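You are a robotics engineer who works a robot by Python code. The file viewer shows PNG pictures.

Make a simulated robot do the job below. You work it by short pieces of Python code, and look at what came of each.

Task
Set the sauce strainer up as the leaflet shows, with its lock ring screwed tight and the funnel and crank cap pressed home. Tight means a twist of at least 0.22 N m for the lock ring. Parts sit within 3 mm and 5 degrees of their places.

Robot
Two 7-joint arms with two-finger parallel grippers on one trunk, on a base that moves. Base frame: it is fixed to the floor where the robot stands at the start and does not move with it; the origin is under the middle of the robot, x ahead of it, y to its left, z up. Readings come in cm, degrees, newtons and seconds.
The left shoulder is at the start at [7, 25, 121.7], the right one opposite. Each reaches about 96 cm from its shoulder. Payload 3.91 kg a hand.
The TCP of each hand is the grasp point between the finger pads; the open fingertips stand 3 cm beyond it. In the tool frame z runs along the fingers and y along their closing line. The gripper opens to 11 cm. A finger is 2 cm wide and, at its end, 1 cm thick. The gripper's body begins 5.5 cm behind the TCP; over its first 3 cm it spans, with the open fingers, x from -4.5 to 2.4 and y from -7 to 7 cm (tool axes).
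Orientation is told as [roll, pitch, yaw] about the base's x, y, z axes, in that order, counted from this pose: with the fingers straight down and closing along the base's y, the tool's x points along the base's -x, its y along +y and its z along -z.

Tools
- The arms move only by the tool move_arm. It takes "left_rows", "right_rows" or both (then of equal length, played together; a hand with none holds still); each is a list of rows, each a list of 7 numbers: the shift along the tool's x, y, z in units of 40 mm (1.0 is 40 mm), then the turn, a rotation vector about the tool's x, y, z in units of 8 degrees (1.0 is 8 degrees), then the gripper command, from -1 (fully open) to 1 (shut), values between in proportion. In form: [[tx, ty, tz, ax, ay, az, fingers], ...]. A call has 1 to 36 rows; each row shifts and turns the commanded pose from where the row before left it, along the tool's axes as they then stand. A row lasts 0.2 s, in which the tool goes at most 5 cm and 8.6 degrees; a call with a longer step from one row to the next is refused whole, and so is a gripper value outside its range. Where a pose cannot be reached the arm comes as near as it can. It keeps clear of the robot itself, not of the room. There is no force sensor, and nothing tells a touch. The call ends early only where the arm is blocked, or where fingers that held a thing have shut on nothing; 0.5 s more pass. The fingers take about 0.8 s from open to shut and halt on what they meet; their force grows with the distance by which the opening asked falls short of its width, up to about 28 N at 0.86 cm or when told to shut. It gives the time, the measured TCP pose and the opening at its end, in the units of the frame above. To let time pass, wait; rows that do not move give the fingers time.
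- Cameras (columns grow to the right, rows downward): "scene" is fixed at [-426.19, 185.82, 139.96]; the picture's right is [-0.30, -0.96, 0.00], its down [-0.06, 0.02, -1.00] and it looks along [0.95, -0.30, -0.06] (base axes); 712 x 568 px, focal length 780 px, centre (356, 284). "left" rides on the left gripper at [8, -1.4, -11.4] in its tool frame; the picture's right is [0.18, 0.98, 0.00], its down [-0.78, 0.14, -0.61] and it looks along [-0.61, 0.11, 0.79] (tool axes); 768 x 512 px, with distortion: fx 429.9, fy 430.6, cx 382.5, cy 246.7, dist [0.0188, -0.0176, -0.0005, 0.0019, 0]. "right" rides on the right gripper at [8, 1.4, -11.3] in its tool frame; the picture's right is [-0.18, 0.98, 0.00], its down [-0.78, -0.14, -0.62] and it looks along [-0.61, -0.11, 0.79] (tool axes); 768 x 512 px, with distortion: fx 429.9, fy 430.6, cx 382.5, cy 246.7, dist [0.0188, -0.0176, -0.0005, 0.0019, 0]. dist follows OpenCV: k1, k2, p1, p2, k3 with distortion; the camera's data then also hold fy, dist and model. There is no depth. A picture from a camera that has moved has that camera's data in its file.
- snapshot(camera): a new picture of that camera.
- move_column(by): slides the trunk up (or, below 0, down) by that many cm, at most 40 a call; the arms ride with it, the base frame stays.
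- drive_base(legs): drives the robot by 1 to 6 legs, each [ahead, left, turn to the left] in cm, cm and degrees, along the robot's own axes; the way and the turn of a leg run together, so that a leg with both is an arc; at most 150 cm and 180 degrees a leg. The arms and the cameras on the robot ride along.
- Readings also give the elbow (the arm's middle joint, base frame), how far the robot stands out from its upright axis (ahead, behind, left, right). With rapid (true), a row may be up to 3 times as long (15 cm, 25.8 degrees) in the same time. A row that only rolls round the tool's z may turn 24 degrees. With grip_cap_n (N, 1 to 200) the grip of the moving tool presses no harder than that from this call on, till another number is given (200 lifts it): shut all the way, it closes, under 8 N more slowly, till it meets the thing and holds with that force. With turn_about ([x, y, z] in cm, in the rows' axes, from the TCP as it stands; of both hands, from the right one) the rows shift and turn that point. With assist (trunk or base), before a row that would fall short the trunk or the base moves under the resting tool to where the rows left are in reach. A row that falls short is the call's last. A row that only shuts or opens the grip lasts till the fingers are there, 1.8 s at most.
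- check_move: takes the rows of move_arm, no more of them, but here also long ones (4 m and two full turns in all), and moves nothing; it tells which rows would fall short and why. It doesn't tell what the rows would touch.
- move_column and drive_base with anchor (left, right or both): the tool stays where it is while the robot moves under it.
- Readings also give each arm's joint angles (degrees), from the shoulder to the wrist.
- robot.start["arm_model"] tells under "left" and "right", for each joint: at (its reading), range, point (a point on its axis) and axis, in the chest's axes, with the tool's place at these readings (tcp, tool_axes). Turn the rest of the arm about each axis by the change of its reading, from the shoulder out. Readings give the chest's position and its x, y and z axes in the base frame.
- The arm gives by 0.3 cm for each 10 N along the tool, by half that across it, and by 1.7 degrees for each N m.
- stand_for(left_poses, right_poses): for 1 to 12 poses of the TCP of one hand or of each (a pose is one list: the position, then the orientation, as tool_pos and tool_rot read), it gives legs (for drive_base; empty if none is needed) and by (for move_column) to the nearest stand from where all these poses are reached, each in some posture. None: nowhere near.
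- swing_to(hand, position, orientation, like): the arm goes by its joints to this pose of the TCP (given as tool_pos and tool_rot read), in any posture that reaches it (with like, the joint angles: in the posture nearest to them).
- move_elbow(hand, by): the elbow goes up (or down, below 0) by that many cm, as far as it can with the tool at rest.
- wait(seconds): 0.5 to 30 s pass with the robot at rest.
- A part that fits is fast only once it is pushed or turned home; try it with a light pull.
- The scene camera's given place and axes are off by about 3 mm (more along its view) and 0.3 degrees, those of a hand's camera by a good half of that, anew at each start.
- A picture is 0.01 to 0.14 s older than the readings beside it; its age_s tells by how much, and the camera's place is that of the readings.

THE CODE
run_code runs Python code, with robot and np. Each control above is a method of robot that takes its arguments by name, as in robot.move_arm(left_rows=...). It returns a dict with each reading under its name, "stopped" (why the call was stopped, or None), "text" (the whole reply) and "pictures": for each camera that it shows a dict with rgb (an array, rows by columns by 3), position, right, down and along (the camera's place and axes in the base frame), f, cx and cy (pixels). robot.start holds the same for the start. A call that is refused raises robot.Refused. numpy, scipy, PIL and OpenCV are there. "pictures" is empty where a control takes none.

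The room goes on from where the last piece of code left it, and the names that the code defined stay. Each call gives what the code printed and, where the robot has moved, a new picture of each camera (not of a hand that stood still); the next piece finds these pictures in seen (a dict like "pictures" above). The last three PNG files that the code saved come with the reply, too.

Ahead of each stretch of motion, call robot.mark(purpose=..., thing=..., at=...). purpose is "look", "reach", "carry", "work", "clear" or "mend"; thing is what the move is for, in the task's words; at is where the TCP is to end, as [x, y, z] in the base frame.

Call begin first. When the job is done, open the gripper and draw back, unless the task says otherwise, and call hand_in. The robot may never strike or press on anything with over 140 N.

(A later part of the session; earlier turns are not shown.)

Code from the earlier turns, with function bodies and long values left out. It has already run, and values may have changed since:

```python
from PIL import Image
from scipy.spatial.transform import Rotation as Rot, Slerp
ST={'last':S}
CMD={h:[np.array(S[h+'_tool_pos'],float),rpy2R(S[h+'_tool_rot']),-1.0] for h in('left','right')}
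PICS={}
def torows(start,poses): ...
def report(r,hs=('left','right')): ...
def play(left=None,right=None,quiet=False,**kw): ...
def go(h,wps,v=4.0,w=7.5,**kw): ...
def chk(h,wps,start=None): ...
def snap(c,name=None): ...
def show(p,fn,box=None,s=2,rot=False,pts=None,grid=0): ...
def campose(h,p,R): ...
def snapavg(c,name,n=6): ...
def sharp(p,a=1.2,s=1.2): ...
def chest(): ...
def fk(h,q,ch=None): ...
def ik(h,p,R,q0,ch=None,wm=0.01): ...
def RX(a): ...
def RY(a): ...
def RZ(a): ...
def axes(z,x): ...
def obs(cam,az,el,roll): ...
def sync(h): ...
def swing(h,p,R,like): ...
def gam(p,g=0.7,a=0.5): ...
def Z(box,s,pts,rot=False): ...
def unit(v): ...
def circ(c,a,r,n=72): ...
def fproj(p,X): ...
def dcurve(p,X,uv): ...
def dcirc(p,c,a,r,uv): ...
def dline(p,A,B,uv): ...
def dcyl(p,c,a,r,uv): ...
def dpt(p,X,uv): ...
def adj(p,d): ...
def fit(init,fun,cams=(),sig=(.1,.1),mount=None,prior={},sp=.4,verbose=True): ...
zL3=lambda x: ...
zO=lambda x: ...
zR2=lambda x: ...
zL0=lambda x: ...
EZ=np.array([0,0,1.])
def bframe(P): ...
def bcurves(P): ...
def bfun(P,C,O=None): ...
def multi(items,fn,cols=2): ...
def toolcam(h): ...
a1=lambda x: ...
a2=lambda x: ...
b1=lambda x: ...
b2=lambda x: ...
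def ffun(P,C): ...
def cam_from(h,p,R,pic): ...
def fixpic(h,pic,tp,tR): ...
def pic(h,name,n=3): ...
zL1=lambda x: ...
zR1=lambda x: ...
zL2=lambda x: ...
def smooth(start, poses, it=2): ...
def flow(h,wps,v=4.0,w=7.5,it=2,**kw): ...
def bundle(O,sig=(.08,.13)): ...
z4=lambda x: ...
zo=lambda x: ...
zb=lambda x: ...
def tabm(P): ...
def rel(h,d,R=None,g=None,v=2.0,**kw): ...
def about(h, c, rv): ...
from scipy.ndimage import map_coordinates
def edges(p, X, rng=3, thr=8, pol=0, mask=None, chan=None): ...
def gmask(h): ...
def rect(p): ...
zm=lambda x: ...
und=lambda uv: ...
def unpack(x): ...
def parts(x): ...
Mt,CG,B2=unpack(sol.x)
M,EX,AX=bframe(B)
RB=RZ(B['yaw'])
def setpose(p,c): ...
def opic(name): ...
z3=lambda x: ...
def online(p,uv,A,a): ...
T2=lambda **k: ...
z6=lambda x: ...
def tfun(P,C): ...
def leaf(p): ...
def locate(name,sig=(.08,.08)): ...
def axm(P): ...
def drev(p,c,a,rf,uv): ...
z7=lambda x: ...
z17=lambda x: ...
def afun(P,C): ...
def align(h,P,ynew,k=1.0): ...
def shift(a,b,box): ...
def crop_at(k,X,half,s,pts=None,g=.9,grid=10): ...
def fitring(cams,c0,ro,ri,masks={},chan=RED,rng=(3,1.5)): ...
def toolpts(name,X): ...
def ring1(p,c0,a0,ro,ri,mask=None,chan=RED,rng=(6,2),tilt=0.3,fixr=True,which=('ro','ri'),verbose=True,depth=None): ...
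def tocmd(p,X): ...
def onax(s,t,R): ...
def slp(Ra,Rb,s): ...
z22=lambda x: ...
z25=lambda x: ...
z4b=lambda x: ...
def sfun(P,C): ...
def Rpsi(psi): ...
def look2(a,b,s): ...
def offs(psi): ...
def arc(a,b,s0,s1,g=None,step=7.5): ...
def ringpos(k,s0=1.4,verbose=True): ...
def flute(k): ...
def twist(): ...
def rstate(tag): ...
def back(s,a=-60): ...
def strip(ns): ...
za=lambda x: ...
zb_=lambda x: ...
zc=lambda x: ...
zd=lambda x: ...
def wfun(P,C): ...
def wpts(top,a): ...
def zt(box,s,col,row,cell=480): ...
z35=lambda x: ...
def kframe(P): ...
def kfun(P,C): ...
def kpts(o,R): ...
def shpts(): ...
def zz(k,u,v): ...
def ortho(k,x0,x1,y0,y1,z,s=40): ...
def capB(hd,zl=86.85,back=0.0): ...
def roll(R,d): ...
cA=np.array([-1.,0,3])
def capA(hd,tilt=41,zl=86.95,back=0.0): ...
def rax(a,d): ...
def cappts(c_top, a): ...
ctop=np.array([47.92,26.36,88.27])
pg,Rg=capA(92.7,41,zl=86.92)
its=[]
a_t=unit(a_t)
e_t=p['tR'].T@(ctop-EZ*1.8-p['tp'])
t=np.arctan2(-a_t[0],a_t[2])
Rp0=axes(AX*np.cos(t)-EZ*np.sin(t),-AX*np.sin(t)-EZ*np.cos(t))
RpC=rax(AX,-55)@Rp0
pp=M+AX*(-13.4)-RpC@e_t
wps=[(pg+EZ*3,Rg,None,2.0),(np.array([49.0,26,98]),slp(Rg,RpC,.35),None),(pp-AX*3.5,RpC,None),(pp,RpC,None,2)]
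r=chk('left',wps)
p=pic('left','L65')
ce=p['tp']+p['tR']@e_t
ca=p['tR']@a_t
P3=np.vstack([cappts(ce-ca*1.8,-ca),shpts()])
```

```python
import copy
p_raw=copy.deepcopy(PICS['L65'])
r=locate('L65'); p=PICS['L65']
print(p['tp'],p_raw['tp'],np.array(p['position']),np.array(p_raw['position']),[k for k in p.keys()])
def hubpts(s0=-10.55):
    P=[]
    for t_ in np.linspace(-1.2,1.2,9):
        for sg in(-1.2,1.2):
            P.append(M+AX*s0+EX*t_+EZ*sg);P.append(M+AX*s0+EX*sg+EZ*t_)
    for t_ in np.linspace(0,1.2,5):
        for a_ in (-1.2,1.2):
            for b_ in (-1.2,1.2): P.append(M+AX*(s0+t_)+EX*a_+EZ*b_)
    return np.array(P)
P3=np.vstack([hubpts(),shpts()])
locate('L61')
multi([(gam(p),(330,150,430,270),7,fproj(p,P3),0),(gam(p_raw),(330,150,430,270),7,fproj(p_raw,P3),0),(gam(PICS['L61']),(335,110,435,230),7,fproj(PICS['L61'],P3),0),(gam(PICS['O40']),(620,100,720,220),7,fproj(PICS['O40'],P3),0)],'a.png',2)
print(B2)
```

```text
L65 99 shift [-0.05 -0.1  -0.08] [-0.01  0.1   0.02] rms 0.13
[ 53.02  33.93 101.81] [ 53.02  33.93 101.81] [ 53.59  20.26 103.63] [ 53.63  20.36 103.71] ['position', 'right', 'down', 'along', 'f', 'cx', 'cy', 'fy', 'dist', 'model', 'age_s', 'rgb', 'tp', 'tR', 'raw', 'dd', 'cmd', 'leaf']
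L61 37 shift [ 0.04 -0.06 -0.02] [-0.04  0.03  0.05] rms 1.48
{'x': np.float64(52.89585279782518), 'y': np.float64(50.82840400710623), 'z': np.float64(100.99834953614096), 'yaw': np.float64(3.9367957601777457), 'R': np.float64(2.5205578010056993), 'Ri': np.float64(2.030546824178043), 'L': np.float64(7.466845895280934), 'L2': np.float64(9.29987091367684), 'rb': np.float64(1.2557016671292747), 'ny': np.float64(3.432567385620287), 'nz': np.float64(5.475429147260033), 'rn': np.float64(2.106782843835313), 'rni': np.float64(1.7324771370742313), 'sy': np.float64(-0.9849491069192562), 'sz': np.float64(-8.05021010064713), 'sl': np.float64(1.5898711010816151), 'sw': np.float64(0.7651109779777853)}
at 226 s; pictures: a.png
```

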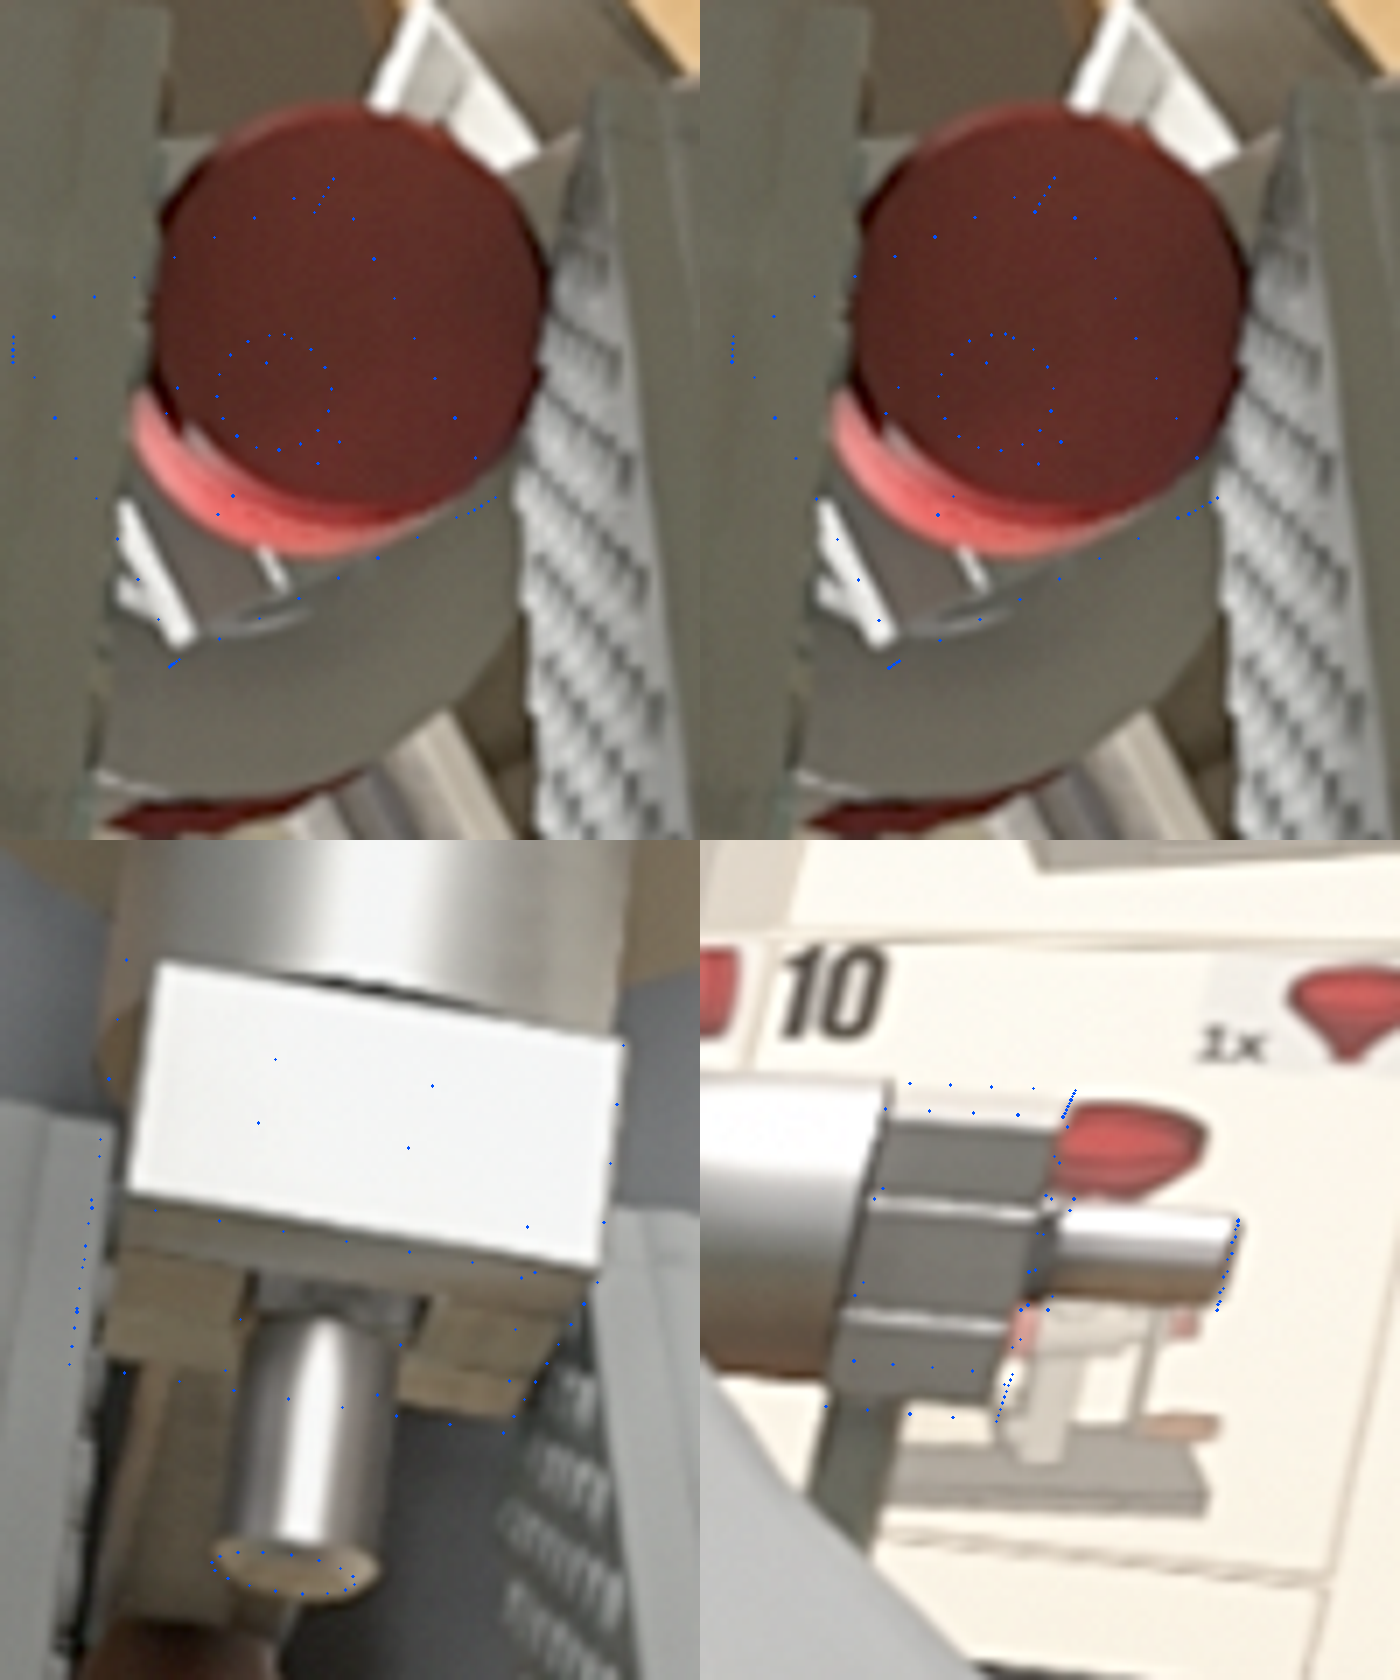

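```python
def c2true(p,X):  # point given in robot-reported frame -> leaflet frame
    Rr=np.array([p_raw['right'],p_raw['down'],p_raw['along']]); Rn=np.array([p['right'],p['down'],p['along']])
    return np.array(p['position'])+Rn.T@(Rr@(X-np.array(p_raw['position'])))
ce_=c2true(p,ce); ca_=unit(c2true(p,ce+ca)-ce_)
print('model',RB.T@(ce_-M),RB.T@ca_)
top_uv=np.array(Z((330,150),7,[(335,101),(450,137),(520,200),(549,290),(535,400),(240,125)]))
bot_uv=np.array(Z((330,150),7,[(310,557),(230,538),(170,492),(135,430)]))
o=PICS['O40']
P3=cappts(ce_-ca_*1.8,-ca_)
multi([(gam(p),(335,155,425,245),8,fproj(p,P3),0),(gam(o),(698,125,768,195),10,fproj(o,P3),0)],'a.png',2)
```

```text
model [ -0.04 -13.55  -0.06] [-0.01  1.   -0.01]
at 226 s; pictures: a.png
```

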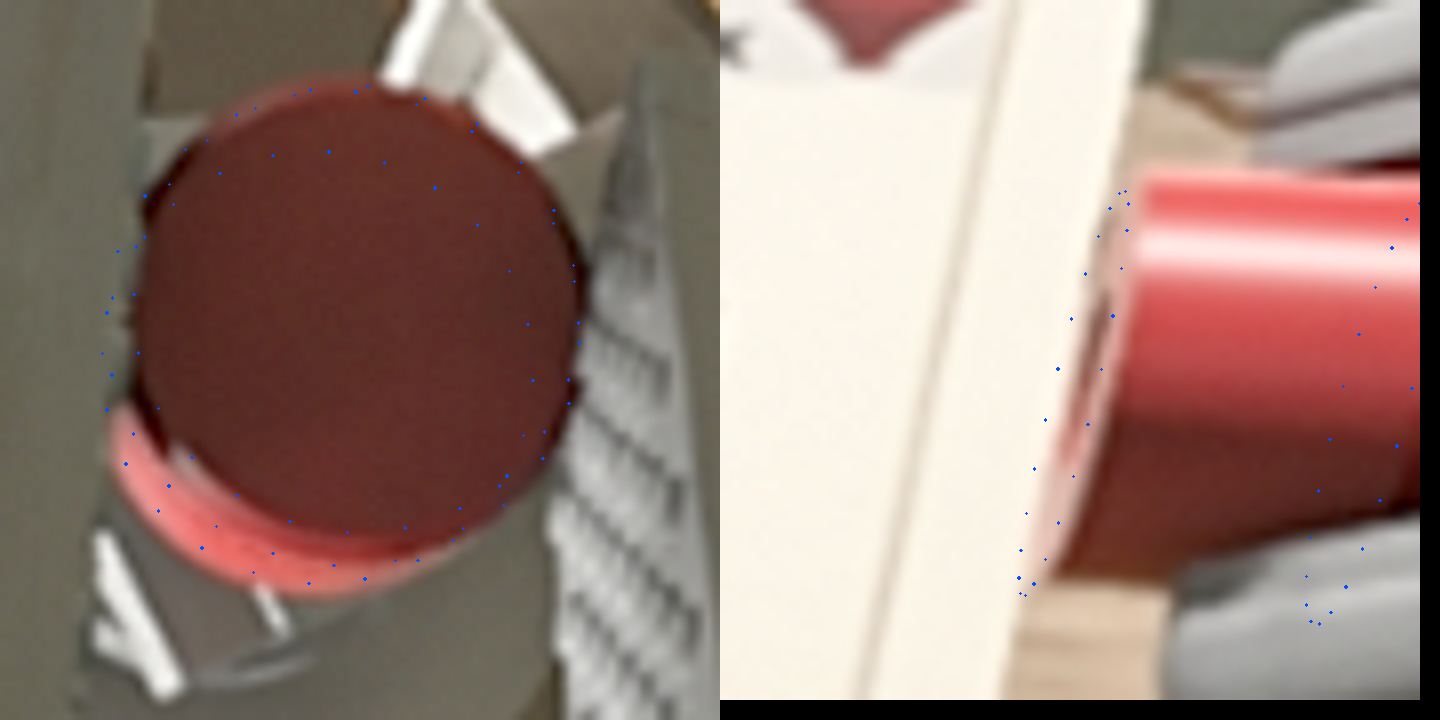

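```python
a=p_raw['tp'].copy()
def capchk(nl,no):
    p=pic('left',nl); o=opic(no)
    e=p['tp']+p['tR']@e_t; ec=CMD['left'][0]+CMD['left'][1]@e_t
    print('end',RB.T@(e-M),'cmd',RB.T@(ec-M),'open',ST['last']['left_opening'])
    return p
rel('left',(0.03,2.2,0),v=.6)
p=capchk('L66','O41')
multi([(gam(PICS['L65']),(320,140,440,260),5,None,0),(gam(PICS['L66']),(320,140,440,260),5,None,0),(gam(PICS['O40']),(648,100,768,220),5,None,0),(gam(PICS['O41']),(648,100,768,220),5,fproj(PICS['O41'],shpts()),0)],'a.png',2)
```

```text
t 227.5 stopped None
left [ 52.79  36.19 101.75] [-65.2 -25.7 137.7] open 2.05 err [-0.07  0.01 -0.  ] [-0.25  0.1   0.24] q [117.4, 6.0, -141.2, 118.0, 73.9, -101.5, -133.7]
end [ -0.02 -11.23  -0.04] cmd [  0.03 -11.2    0.  ] open 2.05
at 227 s; pictures: scene, left, a.png
```

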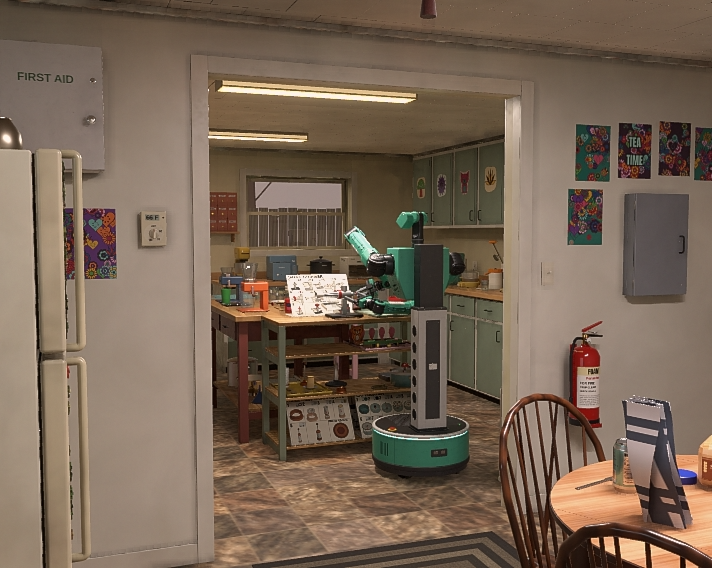

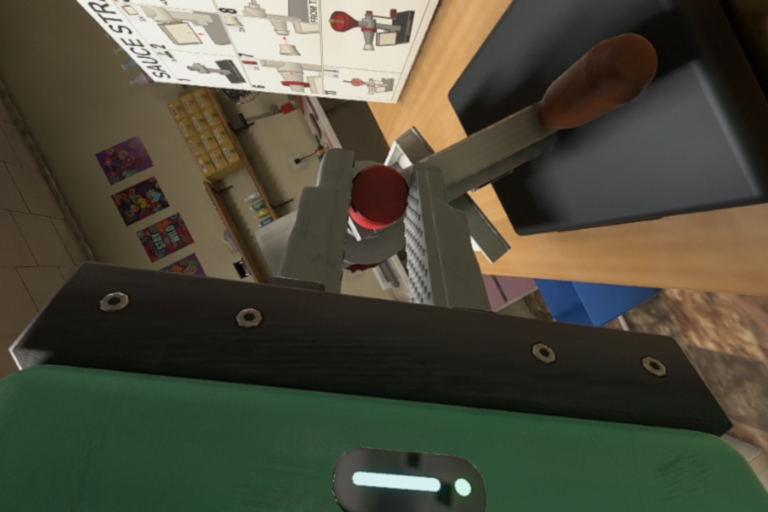

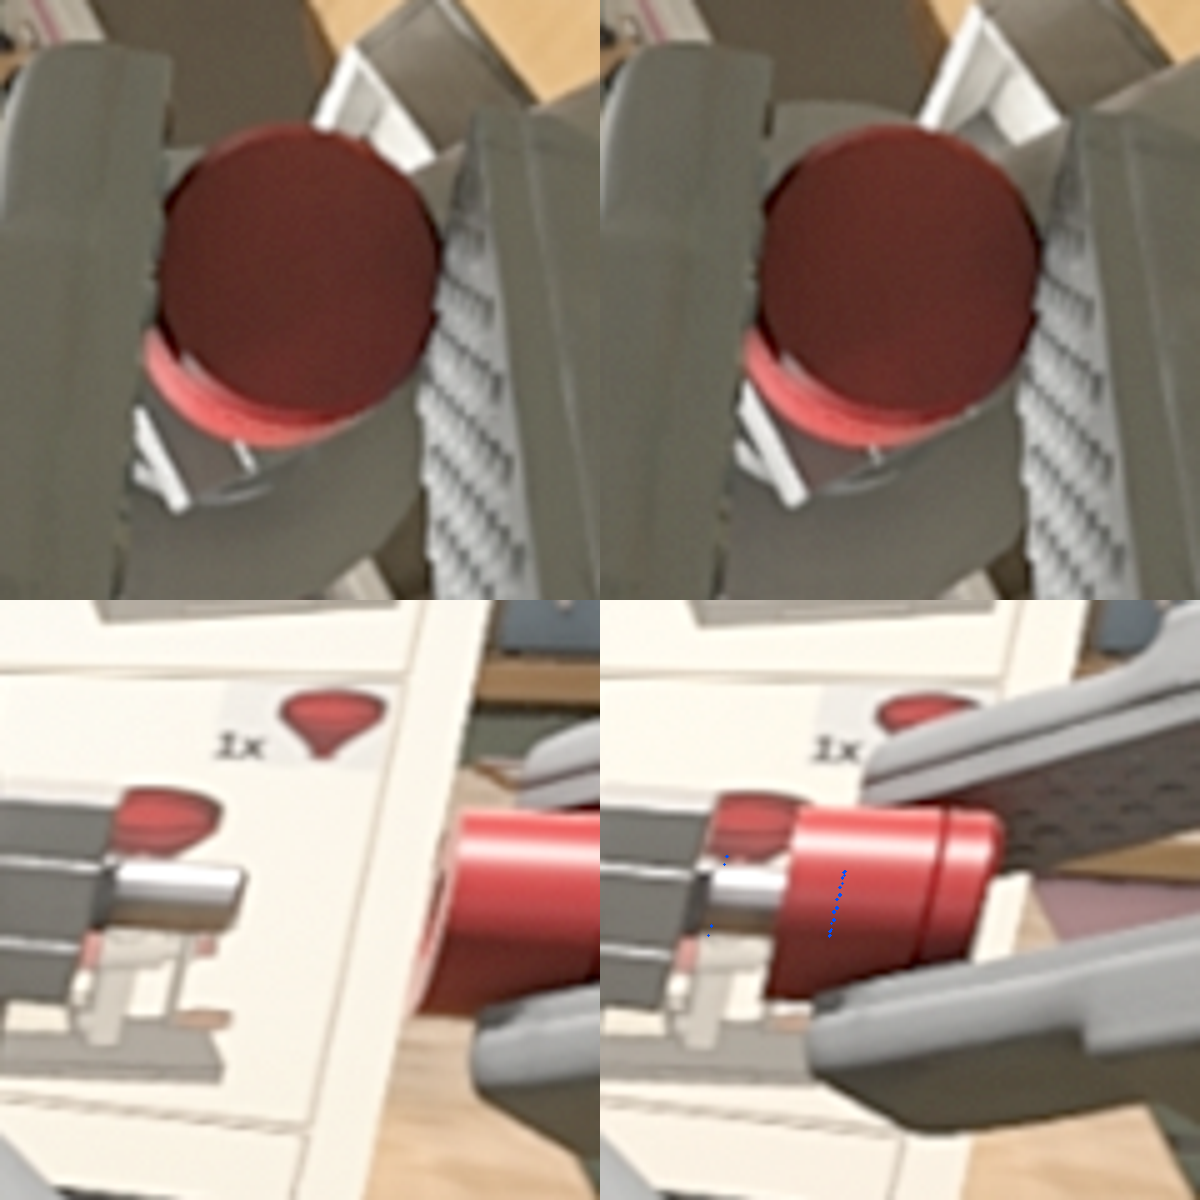

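```python
robot.mark(purpose='work',thing='crank cap',at=list(map(float,CMD['left'][0]+AX*0.7)))
rel('left',(0,1.25,0),v=.35)
p=capchk('L67','O42')
multi([(gam(PICS['L66']),(320,140,440,260),5,None,0),(gam(PICS['L67']),(320,140,440,260),5,None,0),(gam(PICS['O41']),(628,100,748,220),5,None,0),(gam(PICS['O42']),(628,100,748,220),5,fproj(PICS['O42'],shpts()),0)],'a.png',2)
```

```text
t 228.7 stopped None
left [ 52.87  36.8  101.58] [-65.1 -25.5 137.4] open 2.05 err [ 0.1  -0.63 -0.17] [-0.45  0.01 -0.02] q [117.9, 7.1, -141.8, 119.1, 72.9, -100.9, -133.6]
end [  0.12 -10.59  -0.09] cmd [ 0.03 -9.95  0.  ] open 2.05
at 229 s; pictures: scene, left, a.png
```

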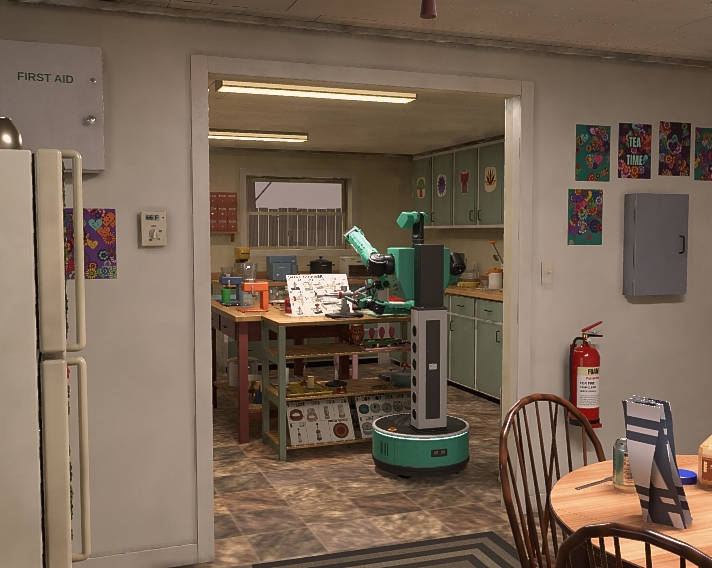

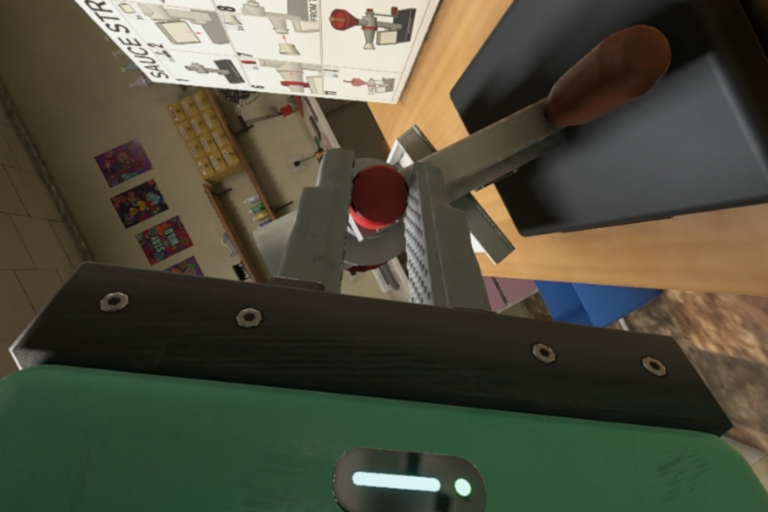

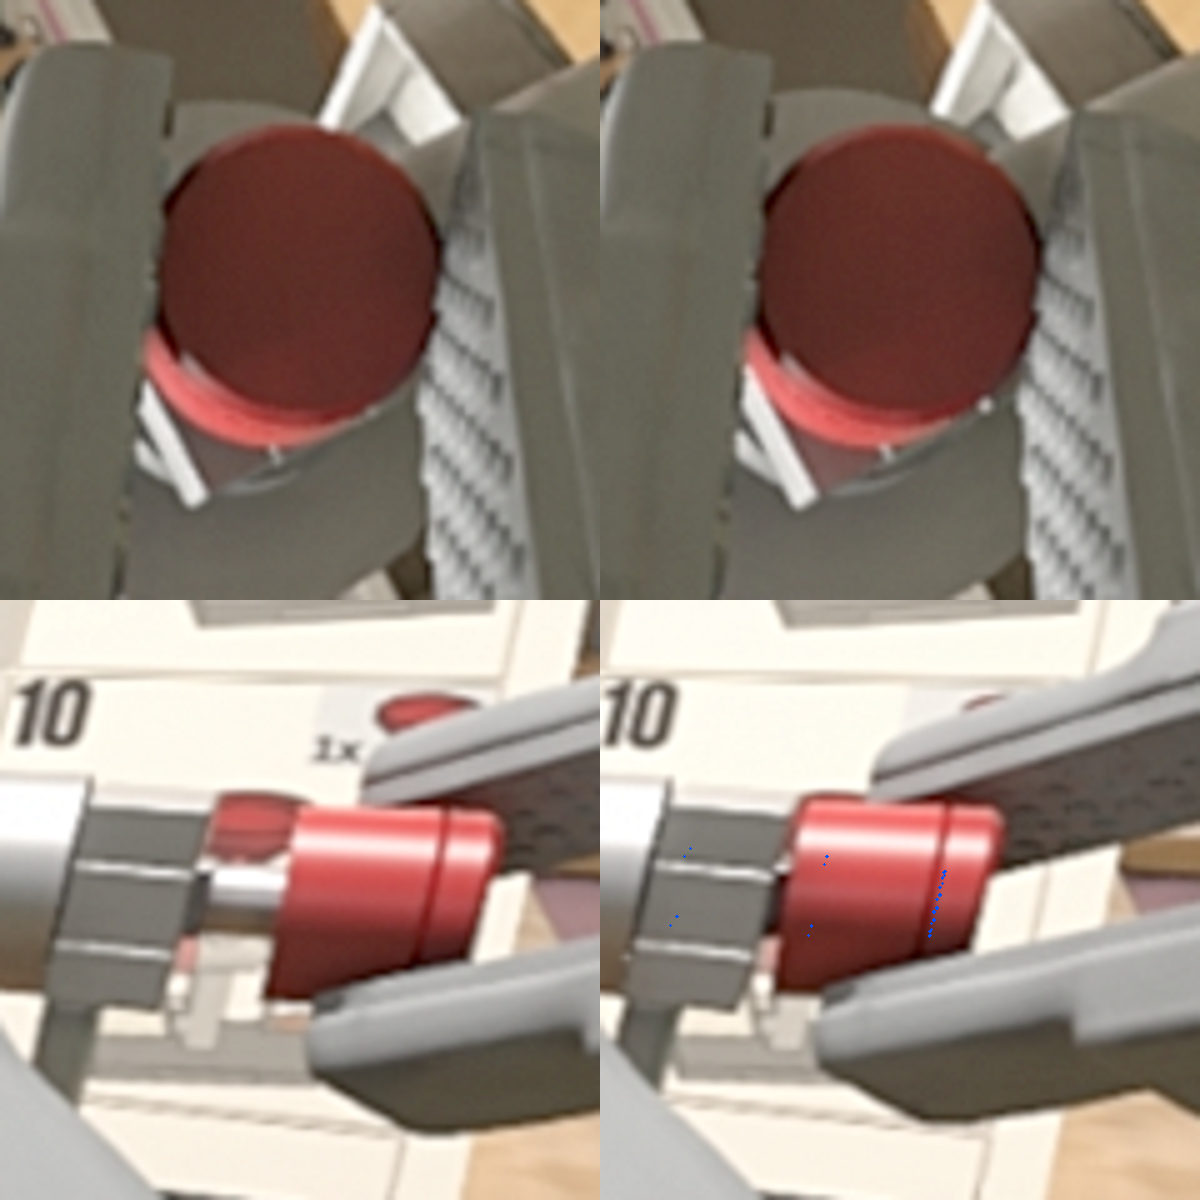

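```python
for k in ('O39','O41','O42'): print(k,np.array(PICS[k]['position']).round(2),PICS[k].get('dd'))
locate('O42'); locate('L66'); locate('L67')
A=np.asarray(gam(PICS['O41'])['rgb']).astype(float); B_=np.asarray(gam(PICS['O42'])['rgb']).astype(float)
im=np.stack([A.mean(2),B_.mean(2),B_.mean(2)],2).astype(np.uint8)
Image.fromarray(im[0:320,280:768]).resize((488*3,960),Image.BICUBIC).save('a.png')
print(ST['last']['chest position'],ST['last']['chest axes'],ST['last']['robot x, y, heading'],ST['last']['right_tool_pos'])
ims=[ortho(k,44,62,33,48,88.5) for k in ['L66','L67']]
Image.fromarray(np.hstack(ims)).save('b.png')
```

```text
O39 [ 23.57  37.71 104.87] [ 0.08  0.17 -0.01  0.15  0.21 -0.01]
O41 [ 23.57  37.71 104.87] [-0.06  0.15  0.25 -0.09 -0.03  0.04]
O42 [ 23.57  37.71 104.87] [ 0.04  0.06 -0.03  0.06 -0.04  0.12]
O42 66 shift [-0.   -0.14  0.02] [0.04 0.06 0.09] rms 0.68
L66 90 shift [-0.02 -0.1  -0.01] [-0.03  0.02  0.01] rms 0.18
L67 90 shift [-0.08 -0.07  0.  ] [-0.07  0.05  0.04] rms 0.18
[0.35, 15.47, 121.37] [[1.0, -0.0008, -0.0037], [0.0008, 1.0, 0.0005], [0.0037, -0.0005, 1.0]] [-0.09, 15.84, -0.0] [34.48, 45.93, 100.71]
at 229 s; pictures: a.png, b.png
```

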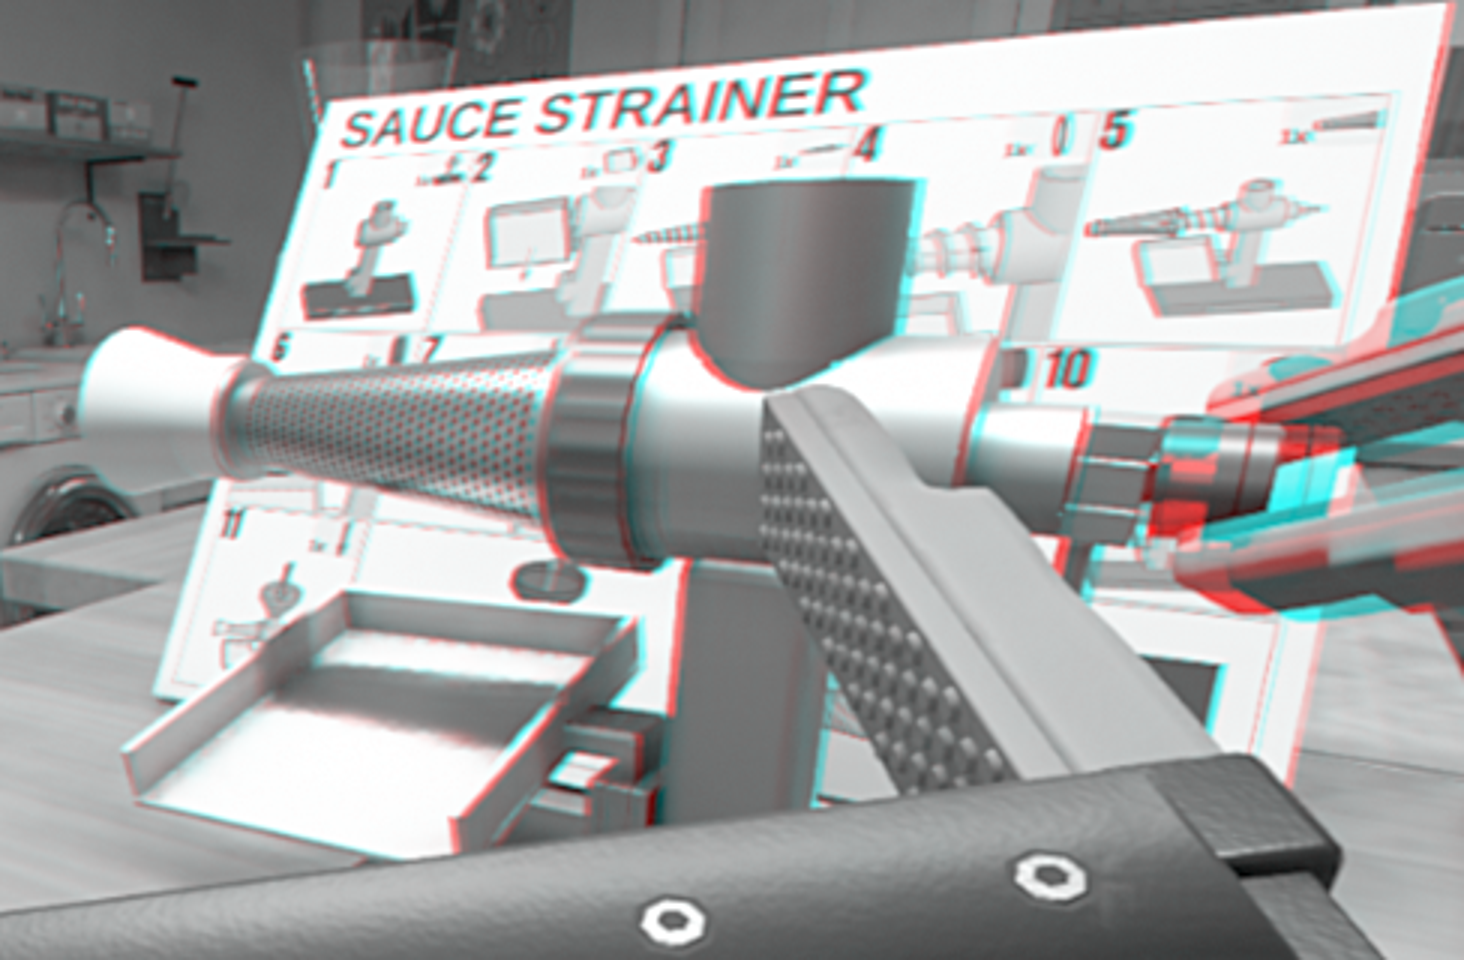

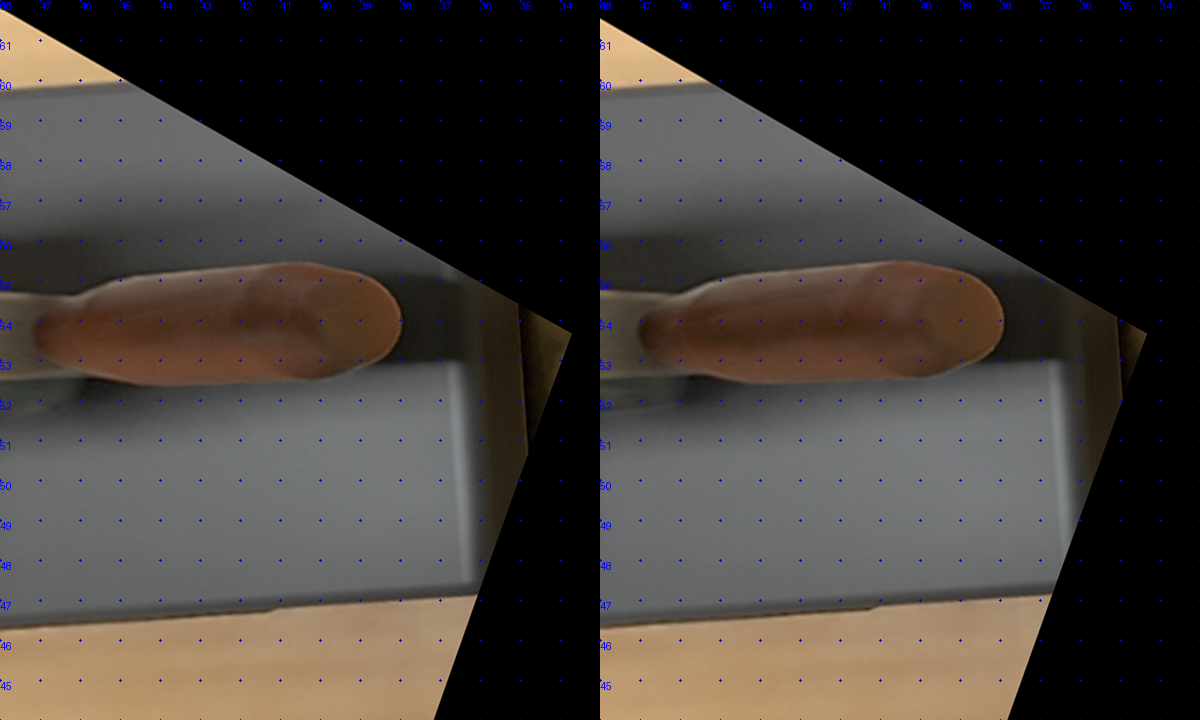

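```python
multi([(gam(PICS['L59']),(570,235,640,305),10,None,0),(gam(PICS['O42']),(625,125,715,195),10,None,0)],'a.png',2)
show(gam(PICS['L57']),'b.png',s=2)
print([k for k in PICS if 'leaf' in PICS[k]])
```

```text
['L17', 'O7', 'L18', 'O8', 'L21', 'O11', 'L26', 'O12', 'L27', 'O13', 'L28', 'O14', 'L32', 'O17', 'L33', 'O18', 'L34', 'O19', 'O21', 'L38', 'O23', 'L39', 'O24', 'L40', 'O25', 'L41', 'O26', 'L43', 'O27', 'Or1', 'Or2', 'Or3', 'Or4', 'Or5', 'Or6', 'Or7', 'Or8', 'Or9', 'Or10', 'Or11', 'Or12', 'Or13', 'Or14', 'Or15', 'Or16', 'Or17', 'Or18', 'Or19', 'Or20', 'Or21', 'Or22', 'Or23', 'O28', 'L48', 'O29', 'L49', 'O30', 'L50', 'O31', 'L51', 'O32', 'L57', 'O34', 'L58', 'O35', 'L61', 'L65', 'L66', 'L67', 'O42']
at 229 s; pictures: a.png, b.png
```

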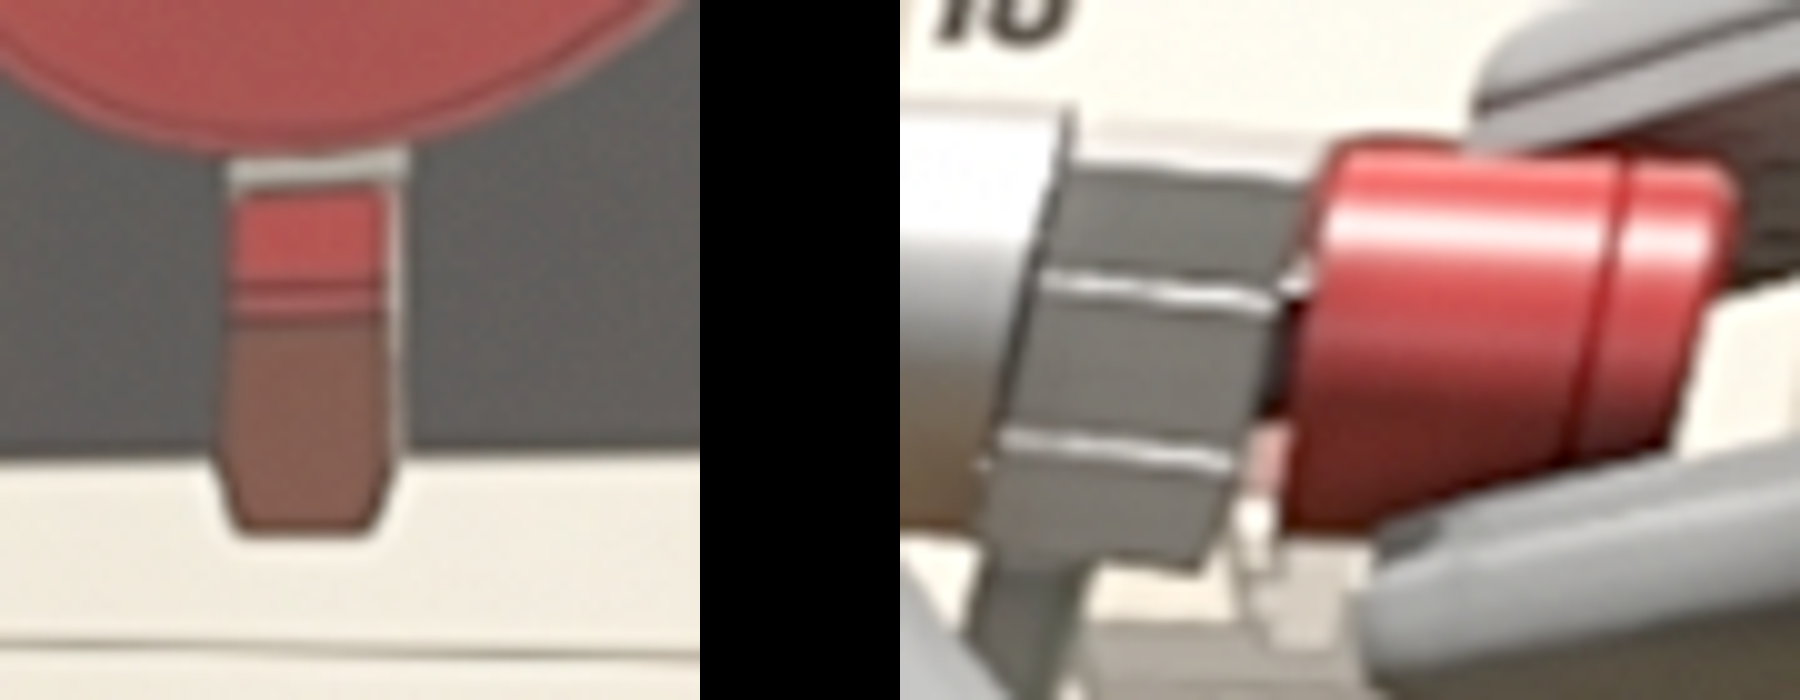

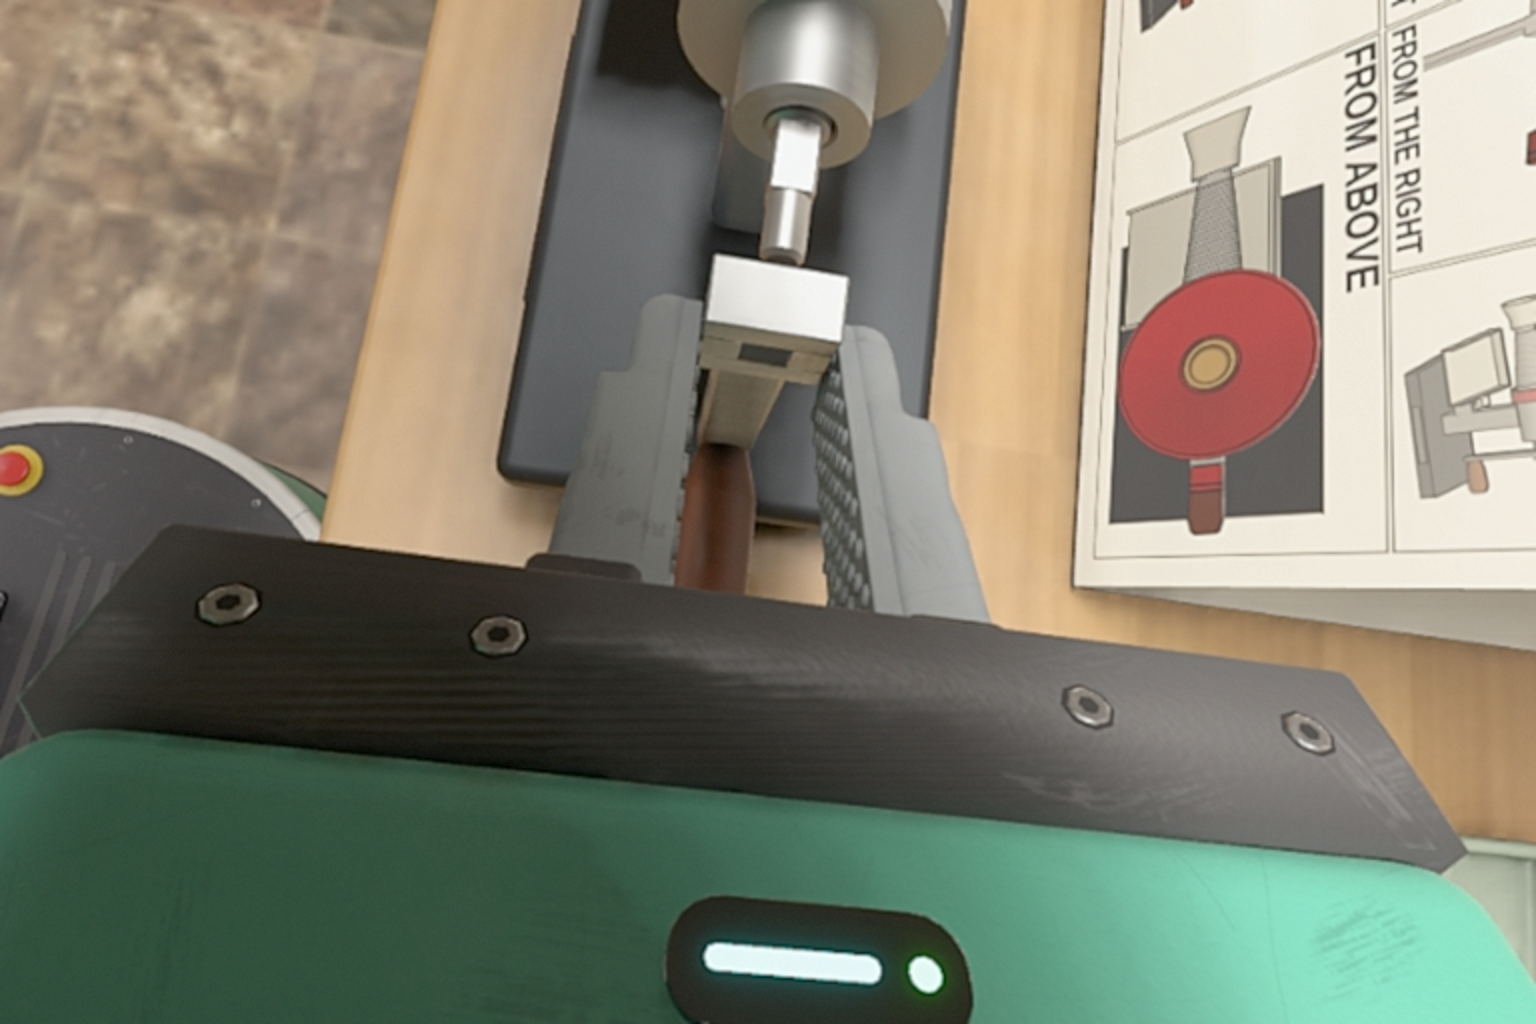

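```python
rel('left',(0,-0.55,0),v=.55)
o=opic('O43')
go('left',[(None,None,1.0)],grip_cap_n=4)
rel('left',(0,-0.55,0),v=.3)
p=capchk('L68','O44')
multi([(gam(PICS['O43']),(625,125,725,205),7,None,0),(gam(PICS['O44']),(625,125,725,205),7,None,0)],'a.png',2)
```

```text
t 229.2 stopped None
left [ 52.88  36.79 101.56] [-65.3 -25.7 137.6] open 2.05 err [ 0.07 -0.09 -0.19] [-0.18  0.04  0.09] q [117.7, 6.8, -141.7, 118.7, 73.2, -101.2, -133.7]
t 229.8 stopped None
left [ 52.88  36.79 101.56] [-65.1 -25.8 137.5] open 2.13 err [ 0.07 -0.09 -0.19] [-0.25  0.23  0.08] q [117.7, 6.8, -141.7, 118.7, 73.2, -101.1, -133.8]
t 230.8 stopped None
left [ 52.8   36.12 101.79] [-65.  -25.7 137.5] open 2.13 err [-0.05 -0.21  0.04] [-0.38  0.22  0.12] q [117.6, 6.3, -141.1, 118.2, 73.7, -101.4, -133.9]
end [  0.02 -11.18  -0.  ] cmd [  0.03 -11.05   0.  ] open 2.13
at 231 s; pictures: scene, left, a.png
```

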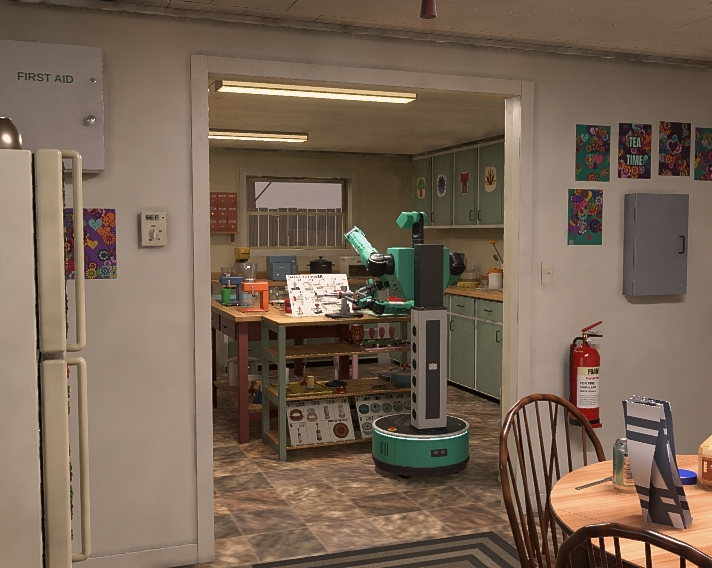

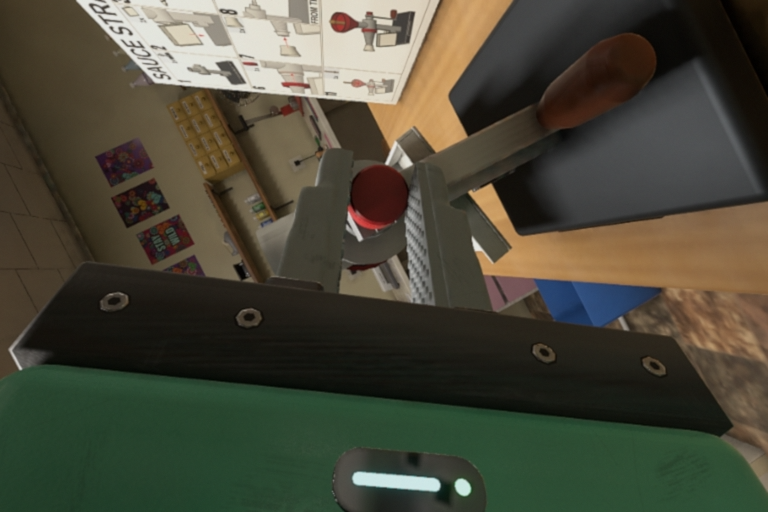

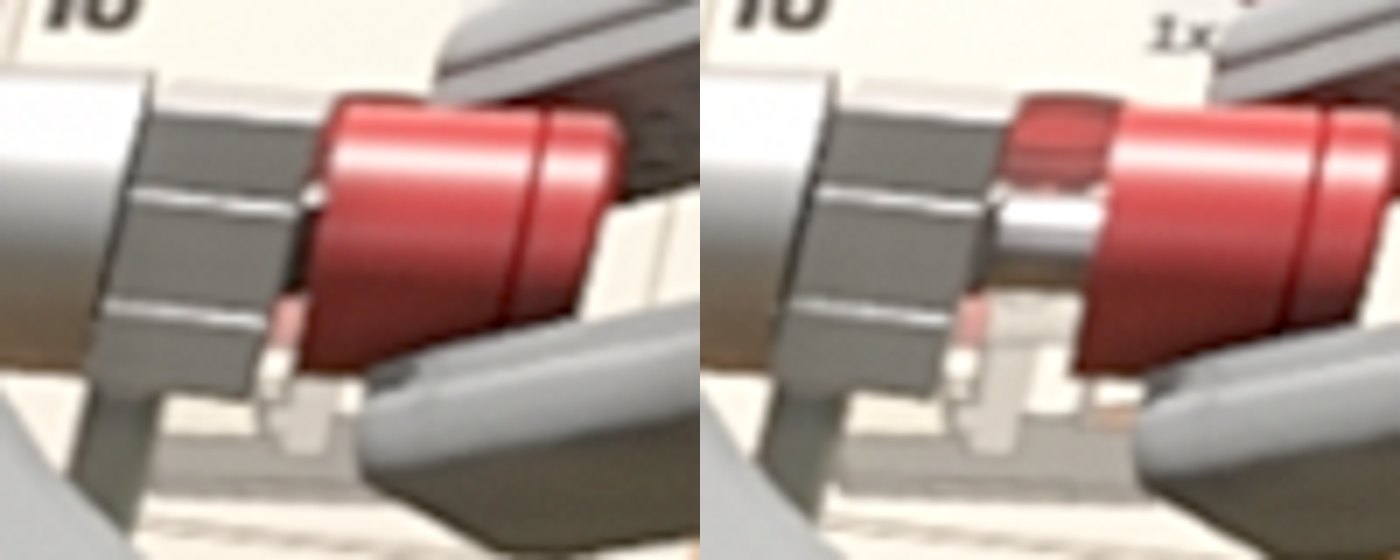

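```python
def samp(o,P,ch=None):
    uv=np.array(fproj(o,P.reshape(-1,3))); im=np.asarray(o['rgb']).astype(float)
    g=im.mean(2) if ch is None else im@np.array(ch)
    return map_coordinates(g,[uv[:,1],uv[:,0]],order=3,mode='nearest').reshape(P.shape[:-1])
def peak(x,y):
    i=int(np.clip(np.argmax(y),1,len(y)-2)); d=(y[i-1]-y[i+1])/(2*(y[i-1]-2*y[i]+y[i+1])); return x[i]+d*(x[1]-x[0])
def capseat(k):
    o=PICS[k]; th=np.radians(np.linspace(-5,30,12))
    s=np.arange(-9.7,-8.9,.01)
    P=M+s[:,None,None]*AX+(-EX*1.2)[None,None]+np.linspace(.45,.95,10)[None,:,None]*EZ
    sb=peak(s,-samp(o,P).mean(1))
    s=np.arange(-13.3,-11.6,.01)
    P=M+s[:,None,None]*AX+1.1*(-EX*np.cos(th)[:,None]+EZ*np.sin(th)[:,None])[None]
    y=samp(o,P,(1,0,0)).mean(1); yy=np.minimum(np.roll(y,12),np.roll(y,-12))-y; yy[:12]=0; yy[-12:]=0
    s0=s[np.argmax(yy)]; m=abs(s-s0)<.08; sg=peak(s[m],-y[m])
    z=np.arange(-1.5,-.7,.01)
    P=M+np.linspace(sg+1.0,sg+1.25,8)[None,:,None]*AX+z[:,None,None]*EZ
    zc=peak(z,-np.gradient(samp(o,P).mean(1)))
    z=np.arange(-1.7,-.9,.01)
    P=M+np.linspace(sb+.15,sb+.6,8)[None,:,None]*AX+z[:,None,None]*EZ
    zb=peak(z,-np.gradient(samp(o,P).mean(1)))
    return dict(groove=round(sg-sb-9.3,3),dz=round((zc+1.1)-(zb+1.256),3),sb=round(sb,2))
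for k in ('O41','O42','O43','O44'): print(k,capseat(k))
def side(k,s0=-8,s1=-14,x=-0.0,sc=120):
    s=np.linspace(s0,s1,int(abs(s1-s0)*sc)); z=np.linspace(1.6,-1.6,int(3.2*sc))
    P=M+s[None,:,None]*AX+z[:,None,None]*EZ+EX*x
    return np.clip(np.stack([samp(PICS[k],P,c) for c in np.eye(3)],2),0,255).astype(np.uint8)
Image.fromarray(np.vstack([np.hstack([side('O40'),side('O36')]),np.hstack([side('O43'),side('O44')])])).save('a.png')
```

```text
O41 {'groove': np.float64(-13.011), 'dz': np.float64(0.002), 'sb': np.float64(-9.33)}
O42 {'groove': np.float64(-12.353), 'dz': np.float64(-0.011), 'sb': np.float64(-9.3)}
O43 {'groove': np.float64(-11.935), 'dz': np.float64(0.022), 'sb': np.float64(-9.35)}
O44 {'groove': np.float64(-12.964), 'dz': np.float64(0.055), 'sb': np.float64(-9.24)}
at 231 s; pictures: a.png
```

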